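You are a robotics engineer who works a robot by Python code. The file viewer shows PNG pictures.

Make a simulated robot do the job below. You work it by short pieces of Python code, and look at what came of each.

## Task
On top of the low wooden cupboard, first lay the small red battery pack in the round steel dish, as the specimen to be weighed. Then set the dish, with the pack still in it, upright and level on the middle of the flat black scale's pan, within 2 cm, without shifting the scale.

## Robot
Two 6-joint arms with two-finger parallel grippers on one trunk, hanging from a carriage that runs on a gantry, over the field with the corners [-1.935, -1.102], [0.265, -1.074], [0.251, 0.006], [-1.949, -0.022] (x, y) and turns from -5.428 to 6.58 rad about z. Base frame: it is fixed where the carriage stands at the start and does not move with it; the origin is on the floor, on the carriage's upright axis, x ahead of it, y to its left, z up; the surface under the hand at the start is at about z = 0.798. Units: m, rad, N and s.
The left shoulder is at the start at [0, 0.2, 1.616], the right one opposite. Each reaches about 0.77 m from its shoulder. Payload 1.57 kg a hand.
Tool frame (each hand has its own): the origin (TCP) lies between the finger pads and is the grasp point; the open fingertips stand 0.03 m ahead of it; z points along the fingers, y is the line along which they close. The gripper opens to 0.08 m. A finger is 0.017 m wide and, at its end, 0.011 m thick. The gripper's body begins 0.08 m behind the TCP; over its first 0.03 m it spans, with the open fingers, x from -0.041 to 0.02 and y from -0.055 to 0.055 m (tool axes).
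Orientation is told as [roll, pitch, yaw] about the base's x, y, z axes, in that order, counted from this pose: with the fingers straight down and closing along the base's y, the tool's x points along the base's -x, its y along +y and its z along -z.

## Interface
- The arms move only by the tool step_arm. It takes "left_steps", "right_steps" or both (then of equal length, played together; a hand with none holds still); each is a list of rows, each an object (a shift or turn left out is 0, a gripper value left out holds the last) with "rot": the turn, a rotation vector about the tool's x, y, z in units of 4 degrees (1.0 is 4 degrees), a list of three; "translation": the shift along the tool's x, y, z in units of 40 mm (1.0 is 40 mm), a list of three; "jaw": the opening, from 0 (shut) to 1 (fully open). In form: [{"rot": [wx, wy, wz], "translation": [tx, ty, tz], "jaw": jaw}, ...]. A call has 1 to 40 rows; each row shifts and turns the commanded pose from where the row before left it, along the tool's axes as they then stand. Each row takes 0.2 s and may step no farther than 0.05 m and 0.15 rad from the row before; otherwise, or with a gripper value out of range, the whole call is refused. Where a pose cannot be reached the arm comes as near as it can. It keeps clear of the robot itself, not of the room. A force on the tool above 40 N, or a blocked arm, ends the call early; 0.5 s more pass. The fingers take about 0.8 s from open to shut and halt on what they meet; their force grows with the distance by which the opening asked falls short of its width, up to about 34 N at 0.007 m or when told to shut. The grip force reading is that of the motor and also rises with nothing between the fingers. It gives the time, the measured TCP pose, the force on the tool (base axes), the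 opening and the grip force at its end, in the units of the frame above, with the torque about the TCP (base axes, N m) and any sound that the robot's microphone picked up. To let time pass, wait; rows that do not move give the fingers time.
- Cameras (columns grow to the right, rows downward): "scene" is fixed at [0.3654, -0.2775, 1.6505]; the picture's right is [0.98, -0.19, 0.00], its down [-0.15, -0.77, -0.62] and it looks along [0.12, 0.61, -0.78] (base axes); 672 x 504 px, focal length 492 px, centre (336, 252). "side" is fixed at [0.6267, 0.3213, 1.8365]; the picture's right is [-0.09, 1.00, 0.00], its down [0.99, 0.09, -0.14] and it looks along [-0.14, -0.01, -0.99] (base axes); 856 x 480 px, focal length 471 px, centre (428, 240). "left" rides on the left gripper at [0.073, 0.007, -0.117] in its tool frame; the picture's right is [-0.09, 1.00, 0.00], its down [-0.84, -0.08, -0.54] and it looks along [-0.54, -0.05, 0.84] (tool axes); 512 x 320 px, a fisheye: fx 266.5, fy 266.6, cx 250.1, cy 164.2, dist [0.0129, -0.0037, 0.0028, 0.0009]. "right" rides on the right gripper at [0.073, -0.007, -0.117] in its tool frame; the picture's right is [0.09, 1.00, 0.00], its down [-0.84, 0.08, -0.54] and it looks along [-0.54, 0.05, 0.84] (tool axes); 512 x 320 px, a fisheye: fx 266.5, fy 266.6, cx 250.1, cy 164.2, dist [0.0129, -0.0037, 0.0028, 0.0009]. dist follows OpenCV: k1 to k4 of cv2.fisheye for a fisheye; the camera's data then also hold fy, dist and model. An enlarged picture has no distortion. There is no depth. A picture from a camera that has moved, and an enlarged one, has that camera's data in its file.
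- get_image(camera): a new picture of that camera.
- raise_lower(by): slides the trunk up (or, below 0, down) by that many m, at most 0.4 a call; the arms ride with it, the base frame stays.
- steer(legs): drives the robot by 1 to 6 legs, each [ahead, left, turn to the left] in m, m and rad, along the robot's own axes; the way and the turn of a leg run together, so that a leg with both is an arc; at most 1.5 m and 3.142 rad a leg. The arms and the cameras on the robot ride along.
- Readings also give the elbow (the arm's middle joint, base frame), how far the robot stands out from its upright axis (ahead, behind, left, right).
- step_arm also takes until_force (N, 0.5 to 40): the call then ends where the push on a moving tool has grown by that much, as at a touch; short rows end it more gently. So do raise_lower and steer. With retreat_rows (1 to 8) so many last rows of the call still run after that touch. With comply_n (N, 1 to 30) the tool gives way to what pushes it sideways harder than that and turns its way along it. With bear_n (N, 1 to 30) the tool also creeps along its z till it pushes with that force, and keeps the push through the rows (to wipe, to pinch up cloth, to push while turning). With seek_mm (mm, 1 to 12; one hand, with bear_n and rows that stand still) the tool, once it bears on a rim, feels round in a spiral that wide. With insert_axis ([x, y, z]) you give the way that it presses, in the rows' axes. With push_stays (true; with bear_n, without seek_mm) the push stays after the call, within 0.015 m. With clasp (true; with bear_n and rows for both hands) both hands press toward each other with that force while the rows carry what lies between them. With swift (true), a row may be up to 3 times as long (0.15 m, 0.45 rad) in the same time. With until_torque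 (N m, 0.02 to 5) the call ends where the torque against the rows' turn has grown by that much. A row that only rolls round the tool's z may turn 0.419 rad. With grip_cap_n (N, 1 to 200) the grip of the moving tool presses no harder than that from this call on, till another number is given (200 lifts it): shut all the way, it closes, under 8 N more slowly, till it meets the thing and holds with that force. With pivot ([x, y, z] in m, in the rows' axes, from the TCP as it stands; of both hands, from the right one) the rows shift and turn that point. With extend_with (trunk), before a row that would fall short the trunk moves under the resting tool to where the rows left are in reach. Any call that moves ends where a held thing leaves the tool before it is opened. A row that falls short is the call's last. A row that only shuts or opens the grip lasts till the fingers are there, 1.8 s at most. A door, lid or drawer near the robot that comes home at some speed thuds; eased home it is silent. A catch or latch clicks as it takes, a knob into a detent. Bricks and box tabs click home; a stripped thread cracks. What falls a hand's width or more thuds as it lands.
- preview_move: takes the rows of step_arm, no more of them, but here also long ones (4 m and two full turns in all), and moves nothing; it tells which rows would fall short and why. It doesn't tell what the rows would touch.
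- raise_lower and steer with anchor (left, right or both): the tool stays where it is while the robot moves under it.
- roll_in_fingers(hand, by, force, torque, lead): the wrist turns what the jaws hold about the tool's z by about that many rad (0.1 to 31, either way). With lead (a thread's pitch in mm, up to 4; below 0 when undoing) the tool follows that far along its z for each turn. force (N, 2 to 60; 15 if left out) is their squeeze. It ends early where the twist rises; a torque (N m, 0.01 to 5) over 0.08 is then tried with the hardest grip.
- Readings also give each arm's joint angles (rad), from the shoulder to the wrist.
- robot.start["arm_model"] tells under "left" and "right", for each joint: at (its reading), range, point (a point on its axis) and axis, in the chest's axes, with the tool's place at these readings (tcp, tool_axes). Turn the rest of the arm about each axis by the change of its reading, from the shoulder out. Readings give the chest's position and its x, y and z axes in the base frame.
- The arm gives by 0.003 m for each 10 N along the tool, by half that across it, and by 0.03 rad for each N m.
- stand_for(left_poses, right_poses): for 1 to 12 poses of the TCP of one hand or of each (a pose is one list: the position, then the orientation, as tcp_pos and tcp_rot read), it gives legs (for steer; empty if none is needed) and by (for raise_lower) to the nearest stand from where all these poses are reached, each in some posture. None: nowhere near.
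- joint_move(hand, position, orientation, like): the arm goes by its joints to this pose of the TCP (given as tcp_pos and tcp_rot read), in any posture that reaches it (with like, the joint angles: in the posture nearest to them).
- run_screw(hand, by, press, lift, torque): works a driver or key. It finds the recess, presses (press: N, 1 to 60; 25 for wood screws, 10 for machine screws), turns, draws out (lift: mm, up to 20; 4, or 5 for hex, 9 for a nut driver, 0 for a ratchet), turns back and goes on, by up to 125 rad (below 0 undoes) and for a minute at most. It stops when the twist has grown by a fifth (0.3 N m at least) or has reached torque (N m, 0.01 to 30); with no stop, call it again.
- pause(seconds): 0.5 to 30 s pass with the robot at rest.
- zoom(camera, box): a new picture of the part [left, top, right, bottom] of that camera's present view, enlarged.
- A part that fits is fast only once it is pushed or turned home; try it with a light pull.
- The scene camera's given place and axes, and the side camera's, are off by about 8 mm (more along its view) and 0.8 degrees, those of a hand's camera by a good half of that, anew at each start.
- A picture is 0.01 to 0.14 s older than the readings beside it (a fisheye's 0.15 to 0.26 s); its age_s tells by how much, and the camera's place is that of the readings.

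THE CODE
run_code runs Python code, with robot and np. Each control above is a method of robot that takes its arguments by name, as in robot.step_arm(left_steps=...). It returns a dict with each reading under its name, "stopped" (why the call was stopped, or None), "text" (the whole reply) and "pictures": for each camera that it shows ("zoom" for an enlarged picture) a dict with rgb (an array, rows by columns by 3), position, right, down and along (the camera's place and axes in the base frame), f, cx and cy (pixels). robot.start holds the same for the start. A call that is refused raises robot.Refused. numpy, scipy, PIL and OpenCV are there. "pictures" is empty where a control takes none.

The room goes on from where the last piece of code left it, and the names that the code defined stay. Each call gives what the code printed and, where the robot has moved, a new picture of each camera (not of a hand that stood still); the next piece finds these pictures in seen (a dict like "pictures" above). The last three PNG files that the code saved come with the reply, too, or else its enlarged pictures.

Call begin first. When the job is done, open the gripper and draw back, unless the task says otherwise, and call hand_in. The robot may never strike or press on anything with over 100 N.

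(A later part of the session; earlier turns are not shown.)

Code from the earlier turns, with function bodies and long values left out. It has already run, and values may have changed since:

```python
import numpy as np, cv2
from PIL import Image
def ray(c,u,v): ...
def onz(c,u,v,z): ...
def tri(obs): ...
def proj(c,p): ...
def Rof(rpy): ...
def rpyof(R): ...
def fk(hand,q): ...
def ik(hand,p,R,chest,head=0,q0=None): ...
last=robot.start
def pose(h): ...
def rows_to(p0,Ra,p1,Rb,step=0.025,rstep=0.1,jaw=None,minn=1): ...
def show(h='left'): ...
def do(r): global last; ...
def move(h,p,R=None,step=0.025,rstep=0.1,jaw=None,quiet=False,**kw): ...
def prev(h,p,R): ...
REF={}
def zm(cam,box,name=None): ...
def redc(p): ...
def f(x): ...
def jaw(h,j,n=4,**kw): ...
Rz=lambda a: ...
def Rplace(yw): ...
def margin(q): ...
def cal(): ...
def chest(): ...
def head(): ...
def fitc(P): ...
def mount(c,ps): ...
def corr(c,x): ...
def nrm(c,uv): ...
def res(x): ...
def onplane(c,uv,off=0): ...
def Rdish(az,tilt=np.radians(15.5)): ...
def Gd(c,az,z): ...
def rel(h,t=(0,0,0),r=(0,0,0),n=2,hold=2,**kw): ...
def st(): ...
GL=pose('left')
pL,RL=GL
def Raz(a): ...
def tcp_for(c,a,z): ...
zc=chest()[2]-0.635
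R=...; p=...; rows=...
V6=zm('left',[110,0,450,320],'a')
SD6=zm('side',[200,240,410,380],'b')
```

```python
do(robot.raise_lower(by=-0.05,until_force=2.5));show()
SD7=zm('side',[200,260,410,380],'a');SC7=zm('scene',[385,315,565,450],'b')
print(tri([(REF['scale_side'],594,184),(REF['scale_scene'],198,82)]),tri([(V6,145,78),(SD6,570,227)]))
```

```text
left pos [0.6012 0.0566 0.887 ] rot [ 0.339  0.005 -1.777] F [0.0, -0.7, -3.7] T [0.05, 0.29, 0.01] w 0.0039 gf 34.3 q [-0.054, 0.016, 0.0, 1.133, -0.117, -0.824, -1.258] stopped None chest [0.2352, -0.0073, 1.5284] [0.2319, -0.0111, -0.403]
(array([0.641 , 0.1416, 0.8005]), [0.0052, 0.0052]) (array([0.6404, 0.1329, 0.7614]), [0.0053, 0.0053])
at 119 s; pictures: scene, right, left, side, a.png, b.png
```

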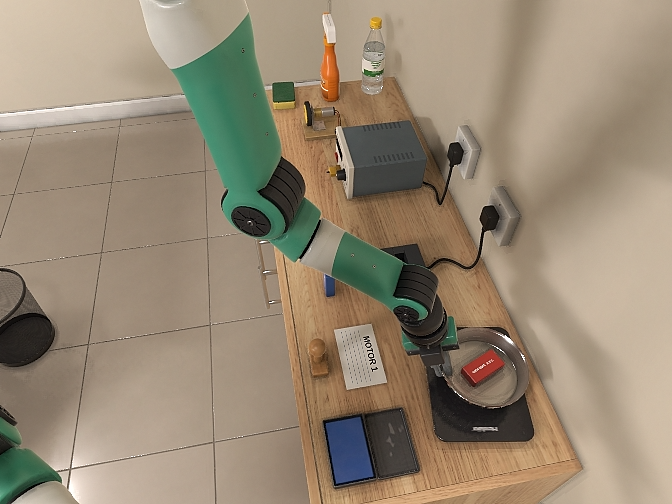

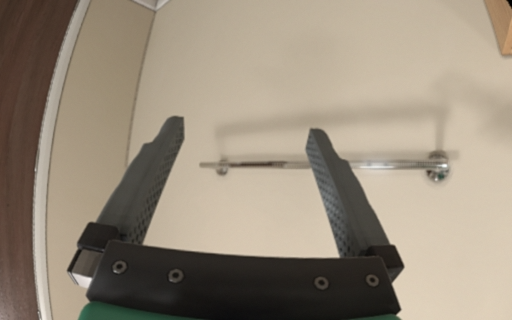

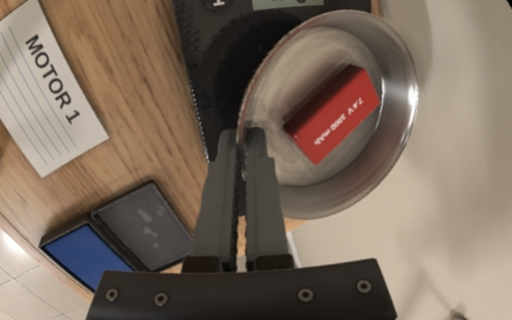

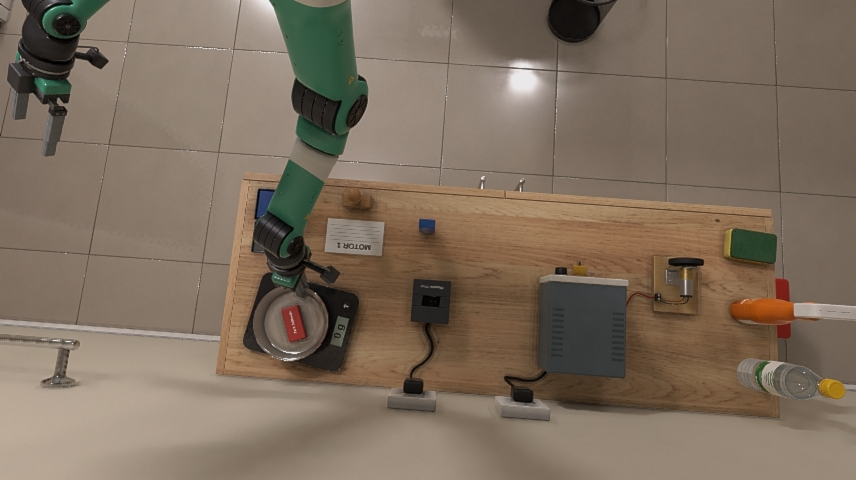

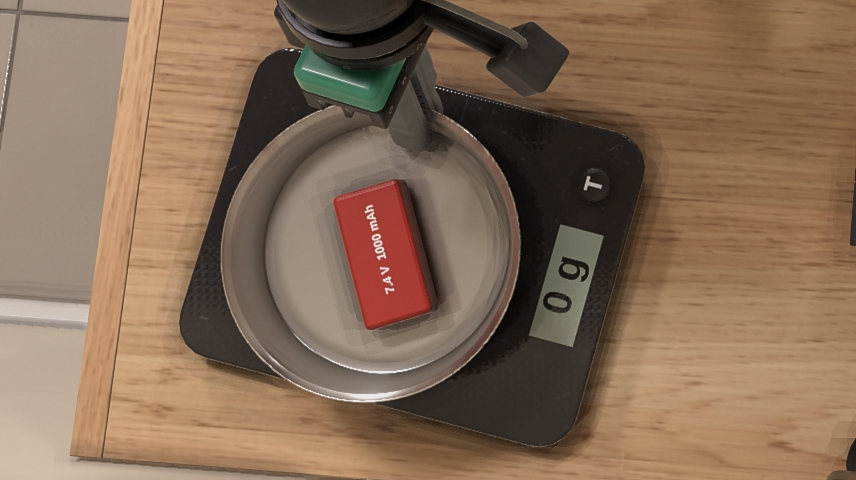

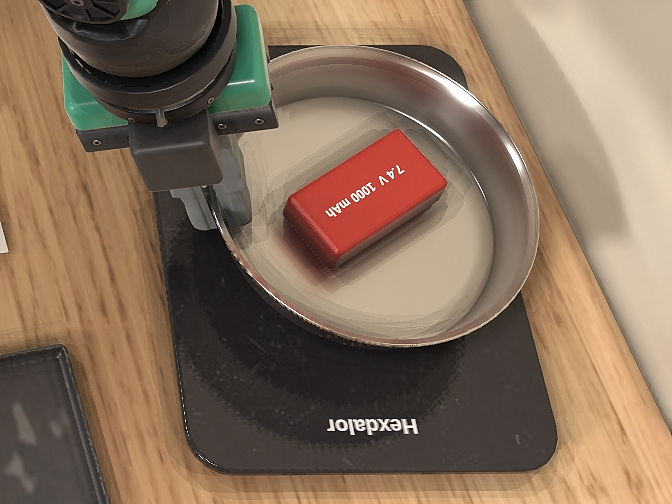

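```python
def line_int(a,b,c,d):
    a,b,c,d=[np.array(x,float) for x in (a,b,c,d)];t=np.linalg.solve(np.c_[b-a,c-d],c-a);return a+t[0]*(b-a)
def scale_c(cam,E,z):
    cs=[line_int(*E[i],*E[(i+1)%4]) for i in range(4)]
    P=np.array([onz(cam,*c,z) for c in cs]);return P.mean(0),P
Es=[((300,48),(620,134)),((644,170),(577,420)),((535,446),(200,356)),((180,315),(255,72))]
Ec=[((170,46),(430,44)),((466,80),(557,430)),((525,471),(225,473)),((186,440),(138,85))]
zs=0.818;zr=0.839+(0.887-0.846)
cS,PS=scale_c(REF['scale_side'],Es,zs);cC,PC_=scale_c(REF['scale_scene'],Ec,zs)
dS=fitc([onz(SD7,*uv,zr) for uv in [(221,252),(521,252),(370,402),(265,146),(477,146),(265,358),(477,358)]])
dC=fitc([onz(SC7,*uv,zr) for uv in [(540,205),(350,45),(400,347),(225,235),(480,95),(290,312),(500,308)]])
ax=(PS[0]+PS[1]-PS[2]-PS[3]);ax/=np.linalg.norm(ax);print(PS,ax)
for nme,c_,d_ in (('side',cS,dS),('scene',cC,dC)):
    o=np.r_[d_[0]-c_[:2],0];print(nme,c_,d_,'offset',o,'along',o@ax,'across',o@np.array([ax[1],-ax[0],0]))
```

```text
[[ 0.6115  0.1751  0.818 ]
 [ 0.7772  0.1494  0.818 ]
 [ 0.7416 -0.0665  0.818 ]
 [ 0.5747 -0.0392  0.818 ]] [0.1657 0.9862 0.    ]
side [0.6762 0.0547 0.818 ] (array([0.678 , 0.0502]), np.float64(0.07458012179266837)) offset [ 0.0018 -0.0044  0.    ] along -0.004084049522509657 across 0.00251075661938589
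scene [0.677  0.0362 0.818 ] (array([0.6805, 0.035 ]), np.float64(0.07388798951532186)) offset [ 0.0035 -0.0012  0.    ] along -0.0006241243695954788 across 0.0036201317816578885
at 119 s; pictures: none, as the robot has not moved
```

```python
rel('left',t=(-0.003,-0.003,0),n=2,hold=2);st()
p,R=pose('left')
rows=[{'translation':(R.T@np.array([0,0,-0.0012])/0.04).tolist()}]*30
do(robot.step_arm(left_steps=rows,until_force=2.5));st()
do(robot.pause(seconds=1.0));st()
zm('side',[200,260,410,380],'a');zm('scene',[385,315,565,450],'b')
```

```text
pos [0.5968 0.0535 0.8866] tilt 19.7 Ttool [ 0.2409 -0.0293  0.0227] F [0.1, -0.1, -3.48] w 0.0039 None [-0.066, 0.012, 0.0, 1.138, -0.122, -0.826, -1.243]
pos [0.5966 0.0538 0.8648] tilt 19.5 Ttool [0.1454 0.0375 0.0777] F [0.7, 0.2, -2.9] w 0.0039 stopped in row 22 (left hand): the force on the tool changed by as much as was asked; the commanded pose now lies on the row's line, as far along as the tool got [-0.072, 0.068, 0.0, 0.951, -0.147, -0.693, -1.21]
pos [0.5965 0.0539 0.8649] tilt 19.5 Ttool [ 0.2176 -0.0025  0.0533] F [0.57, 0.18, -2.86] w 0.0039 None [-0.072, 0.068, 0.0, 0.951, -0.147, -0.693, -1.21]
at 126 s; pictures: scene, left, side, a.png, b.png
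```

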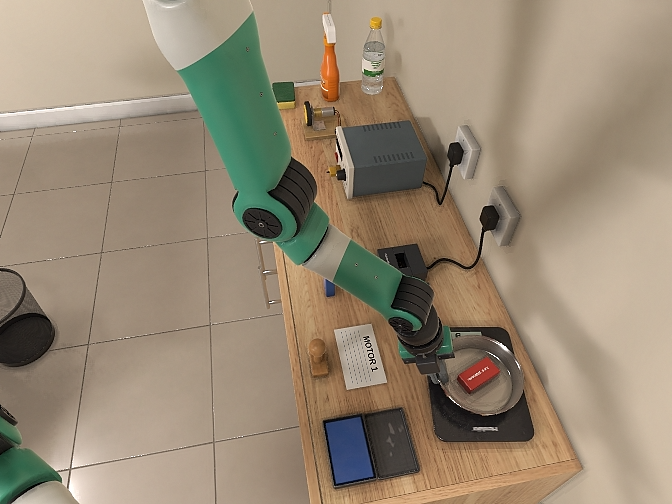

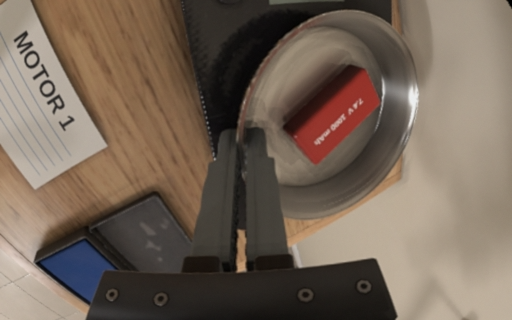

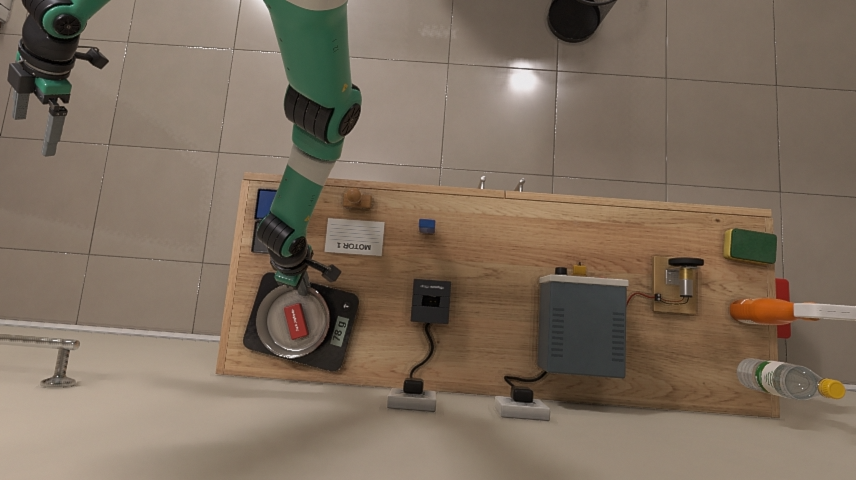

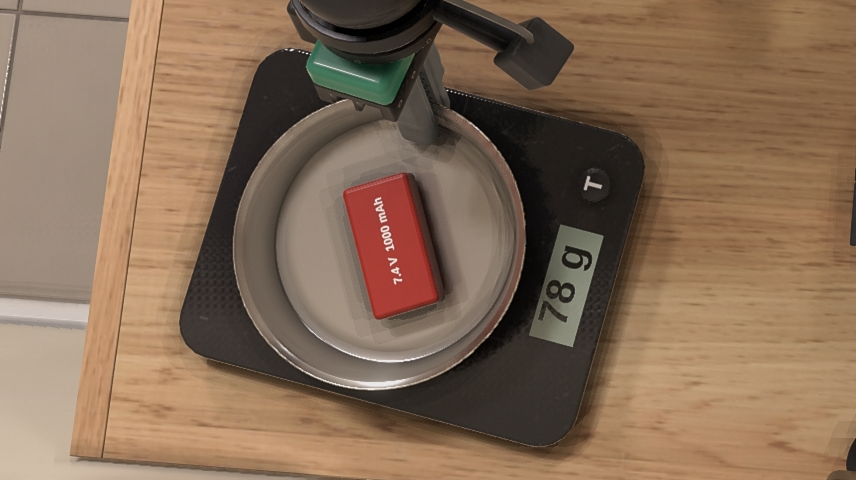

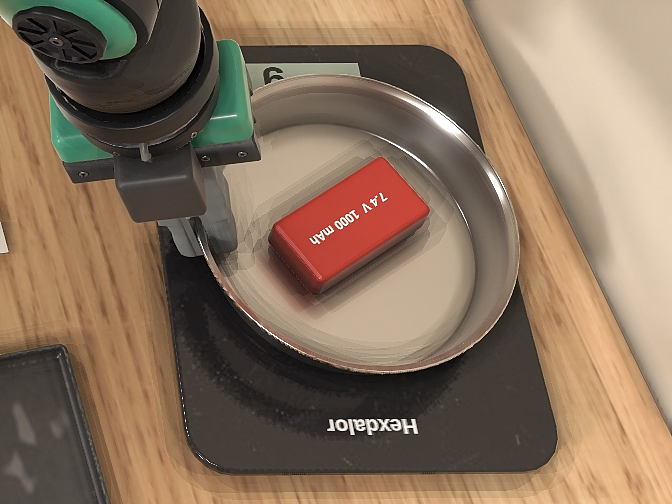

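```python
for k in range(4):
    rel('left',t=(0,0,-0.0006),n=1,hold=5);st()
    if last.get('left_mean force',last['left_contact_force'])[2]>-0.9: break
jaw('left',0.08,3);jaw('left',0.16,2);jaw('left',0.25,3);st()
zm('left',[110,0,450,320],'a');zm('side',[200,260,410,380],'b')
```

```text
pos [0.5968 0.0537 0.865 ] tilt 19.5 Ttool [ 0.2551  0.0043 -0.0181] F [-0.49, 0.24, -2.8] w 0.0039 None [-0.07, 0.07, 0.0, 0.949, -0.145, -0.696, -1.21]
pos [0.5969 0.0536 0.8647] tilt 19.7 Ttool [ 0.1794  0.0836 -0.0114] F [-1.82, 0.04, -0.56] w 0.0039 None [-0.073, 0.072, 0.0, 0.946, -0.152, -0.691, -1.203]
left pos [0.5967 0.054  0.8638] rot [ 0.342 -0.002 -1.778] F [-0.4, 0.0, -0.1] T [0.03, -0.03, -0.06] w 0.006 gf 0.1 q [-0.065, 0.072, 0.0, 0.939, -0.136, -0.682, -1.218] stopped None chest [0.2353, -0.0073, 1.5284] [0.2319, -0.0111, -0.403]
left pos [0.5967 0.054  0.8638] rot [ 0.342 -0.002 -1.778] F [-0.1, -0.1, -0.2] T [-0.01, 0.03, -0.01] w 0.0132 gf 0.1 q [-0.065, 0.072, 0.0, 0.939, -0.136, -0.682, -1.218] stopped None chest [0.2353, -0.0073, 1.5284] [0.2319, -0.0111, -0.403]
left pos [0.5967 0.054  0.8638] rot [ 0.342 -0.002 -1.778] F [-0.3, -0.1, -0.1] T [0.0, -0.06, -0.03] w 0.0198 gf 0.1 q [-0.065, 0.072, 0.0, 0.939, -0.136, -0.682, -1.218] stopped None chest [0.2353, -0.0073, 1.5284] [0.2319, -0.0111, -0.403]
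pos [0.5967 0.054  0.8638] tilt 19.6 Ttool [-0.0587  0.0015  0.0325] F [0.04, -0.01, 0.06] w 0.0198 None [-0.065, 0.072, 0.0, 0.939, -0.136, -0.682, -1.218]
at 131 s; pictures: scene, left, side, a.png, b.png
```

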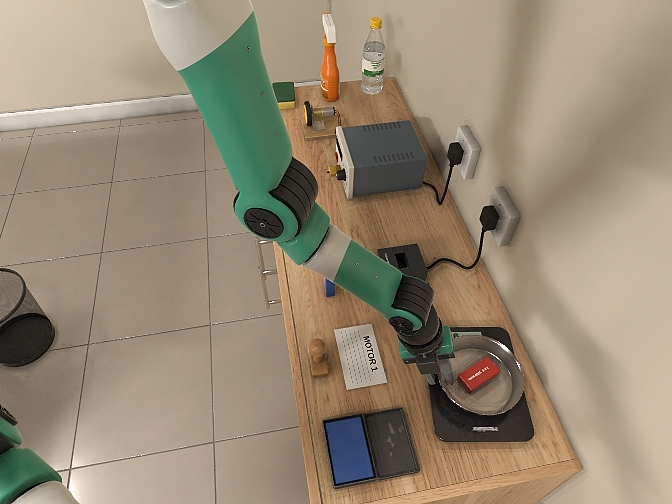

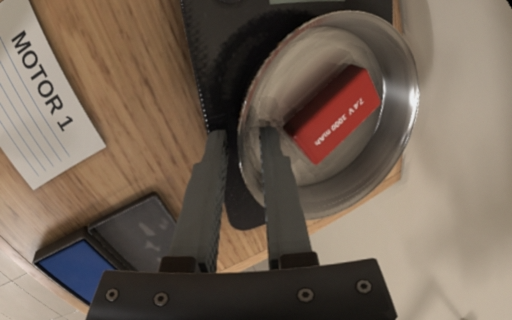

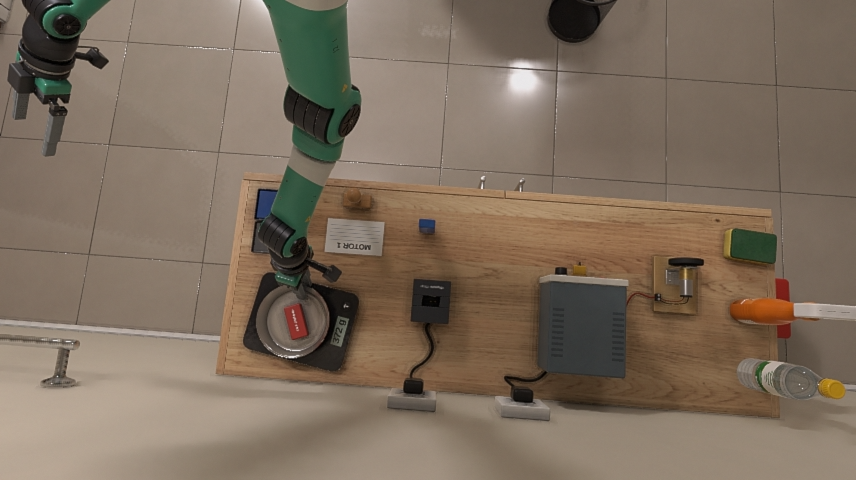

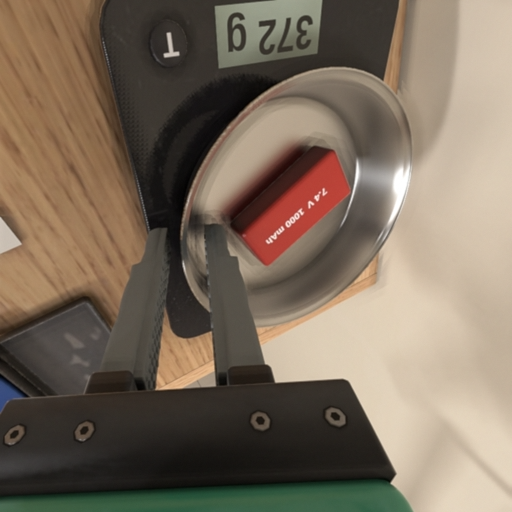

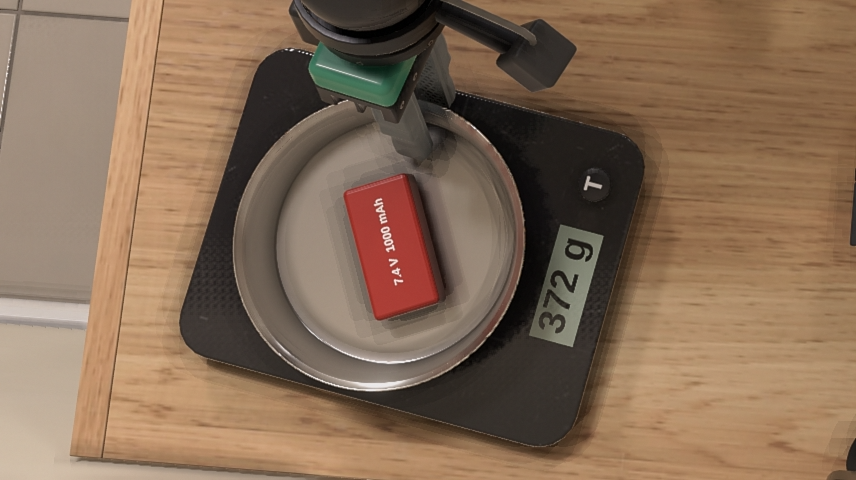

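```python
p,R=pose('left')
rel('left',t=-0.04*R[:,2],n=10,hold=2,until_force=2.5);st()
if not last['stopped']:
    do(robot.raise_lower(by=0.09));show()
    jaw('left',1.0,4)
    do(robot.steer(legs=[[-0.22,-0.083,0]]));show();show('right')
    do(robot.pause(seconds=2))
    SD8=zm('side',[200,260,410,380],'a');SC8=zm('scene',[385,315,565,450],'b')
    s=robot.get_image(camera='side')['pictures']['side']
    d=np.abs(s['rgb'].astype(int)-REF['side']['rgb'].astype(int)).max(2)
    Image.fromarray(np.clip(d*3,0,255).astype(np.uint8)).save('diff.png')
```

```text
pos [0.5847 0.0559 0.8994] tilt 19.6 Ttool [ 0.0037 -0.0397  0.0177] F [-0.4, 0.28, 0.48] w 0.0198 None [-0.086, -0.065, 0.0, 1.286, -0.119, -0.894, -1.23]
left pos [0.5839 0.0551 0.9898] rot [ 0.342 -0.002 -1.778] F [0.3, 0.0, 0.6] T [-0.03, 0.03, -0.01] w 0.0198 gf 0.0 q [-0.086, -0.065, 0.0, 1.288, -0.119, -0.895, -1.23] stopped None chest [0.2353, -0.0077, 1.6174] [0.2319, -0.0111, -0.403]
left pos [0.5838 0.0551 0.9896] rot [ 0.342 -0.002 -1.778] F [0.7, 0.0, 0.3] T [-0.01, -0.02, 0.02] w 0.08 gf 0.0 q [-0.086, -0.065, 0.0, 1.286, -0.119, -0.894, -1.23] stopped None chest [0.2353, -0.0077, 1.6173] [0.2319, -0.0111, -0.403]
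left pos [0.3452 0.063  0.9895] rot [ 0.343 -0.001 -1.779] F [0.7, 0.8, 0.3] T [0.02, -0.02, 0.03] w 0.08 gf 0.0 q [-0.086, -0.065, 0.0, 1.288, -0.119, -0.894, -1.23] stopped None chest [-0.0048, 0.0004, 1.6175] [-0.0039, 0.0011, -0.403]
right pos [ 0.1251 -0.3817  1.1528] rot [ 0.004 -0.9   -0.756] F [-0.3, 0.3, 0.3] T [0.05, 0.01, -0.02] w 0.0801 gf 0.1 q [0.375, -0.518, 0.0, 2.035, 0.037, -0.616, -0.042] stopped None chest [-0.0048, 0.0004, 1.6175] [-0.0039, 0.0011, -0.403]
at 141 s; pictures: scene, right, left, side, a.png, b.png, diff.png
```

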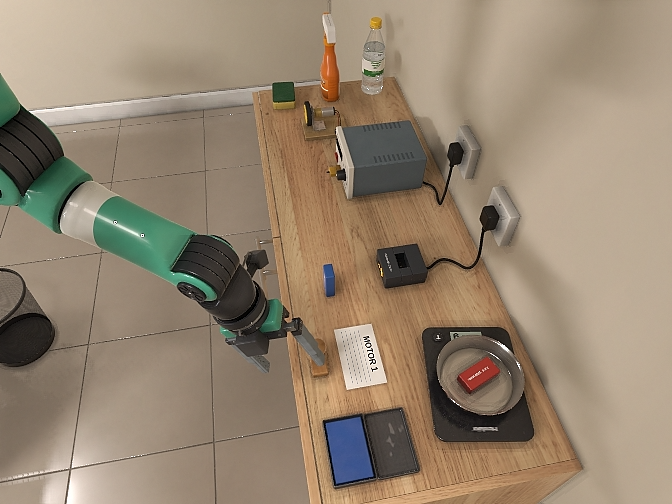

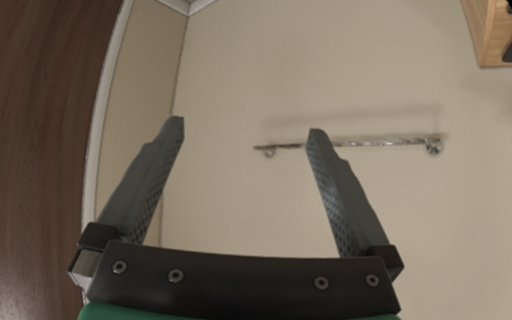

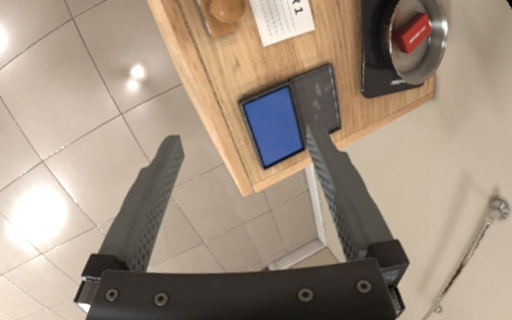

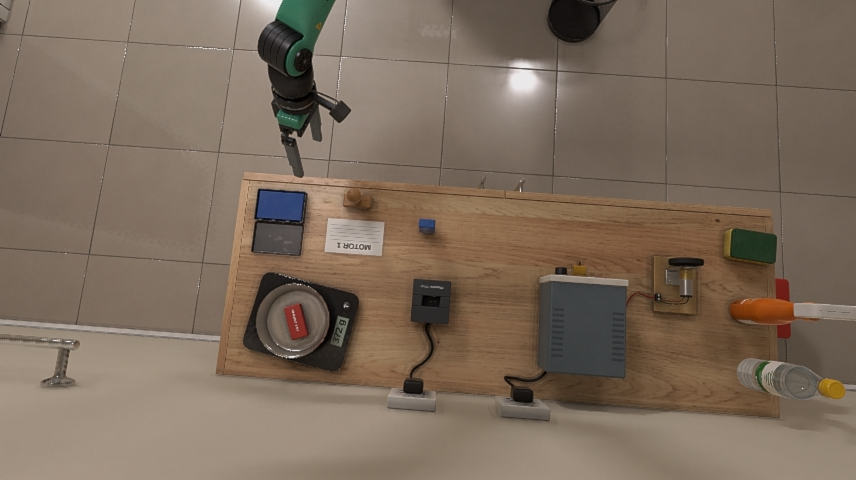

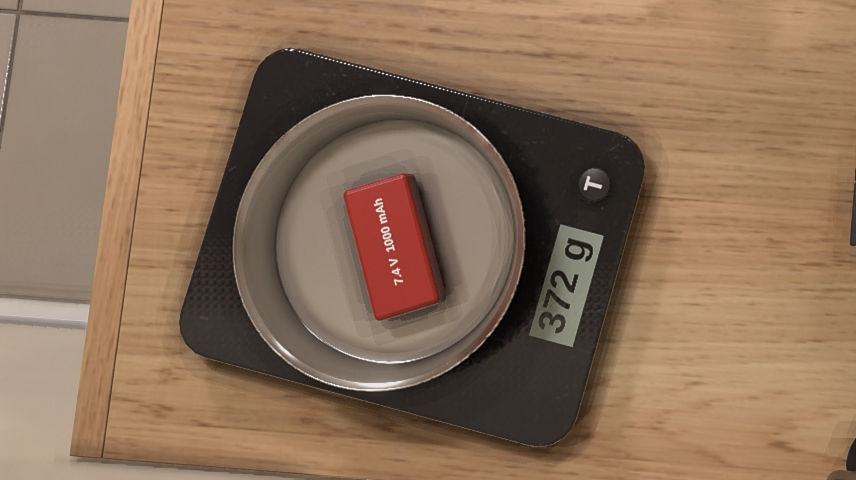

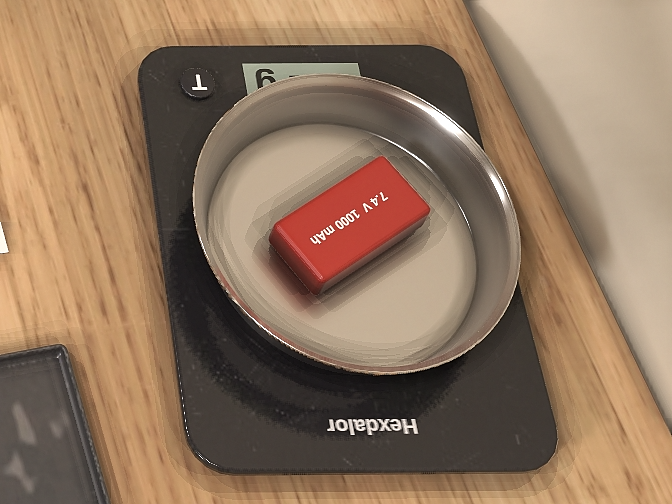

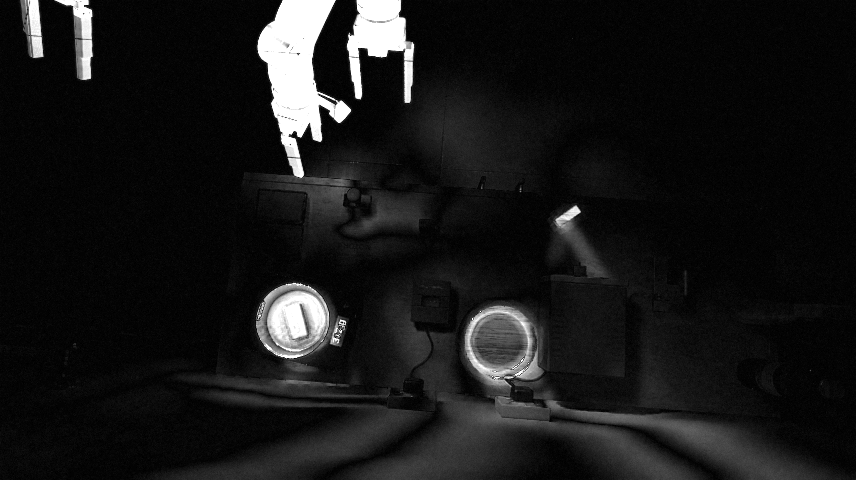

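```python
zr=0.839+0.018
dS=fitc([onz(SD8,*uv,zr) for uv in [(233,242),(524,242),(378,390),(385,95),(275,139),(481,139),(275,346),(481,346)]])
dC=fitc([onz(SC8,*uv,zr) for uv in [(520,240),(335,74),(380,375),(193,200),(460,125),(255,325),(480,337)]])
for nme,c_,d_ in (('side',cS,dS),('scene',cC,dC)): print(nme,d_,'offset mm',1000*(d_[0]-c_[:2]))
g=lambda p,b:cv2.cvtColor(p['rgb'],cv2.COLOR_RGB2GRAY)[b[1]:b[3],b[0]:b[2]].astype(np.float32)
for b in [(560,120,660,220),(165,290,240,370),(500,380,600,460)]: print('scale shift px',cv2.phaseCorrelate(g(REF['scale_side'],b),g(SD8,b)))
```

```text
side (array([0.6744, 0.0468]), np.float64(0.07445931018214703)) offset mm [-1.8023 -7.8735]
scene (array([0.6765, 0.0322]), np.float64(0.07405078820605296)) offset mm [-0.5417 -4.0463]
scale shift px ((0.007722740781076709, 0.0025779620699850625), 0.9908247798919678)
scale shift px ((0.4464286076628454, 0.04180897763616542), 0.9776662983894349)
scale shift px ((-0.024995233106878345, 0.032922939508019056), 0.9700995347499848)
at 141 s; pictures: none, as the robot has not moved
```

Request:
hand_in()

```text
Handed in.
```

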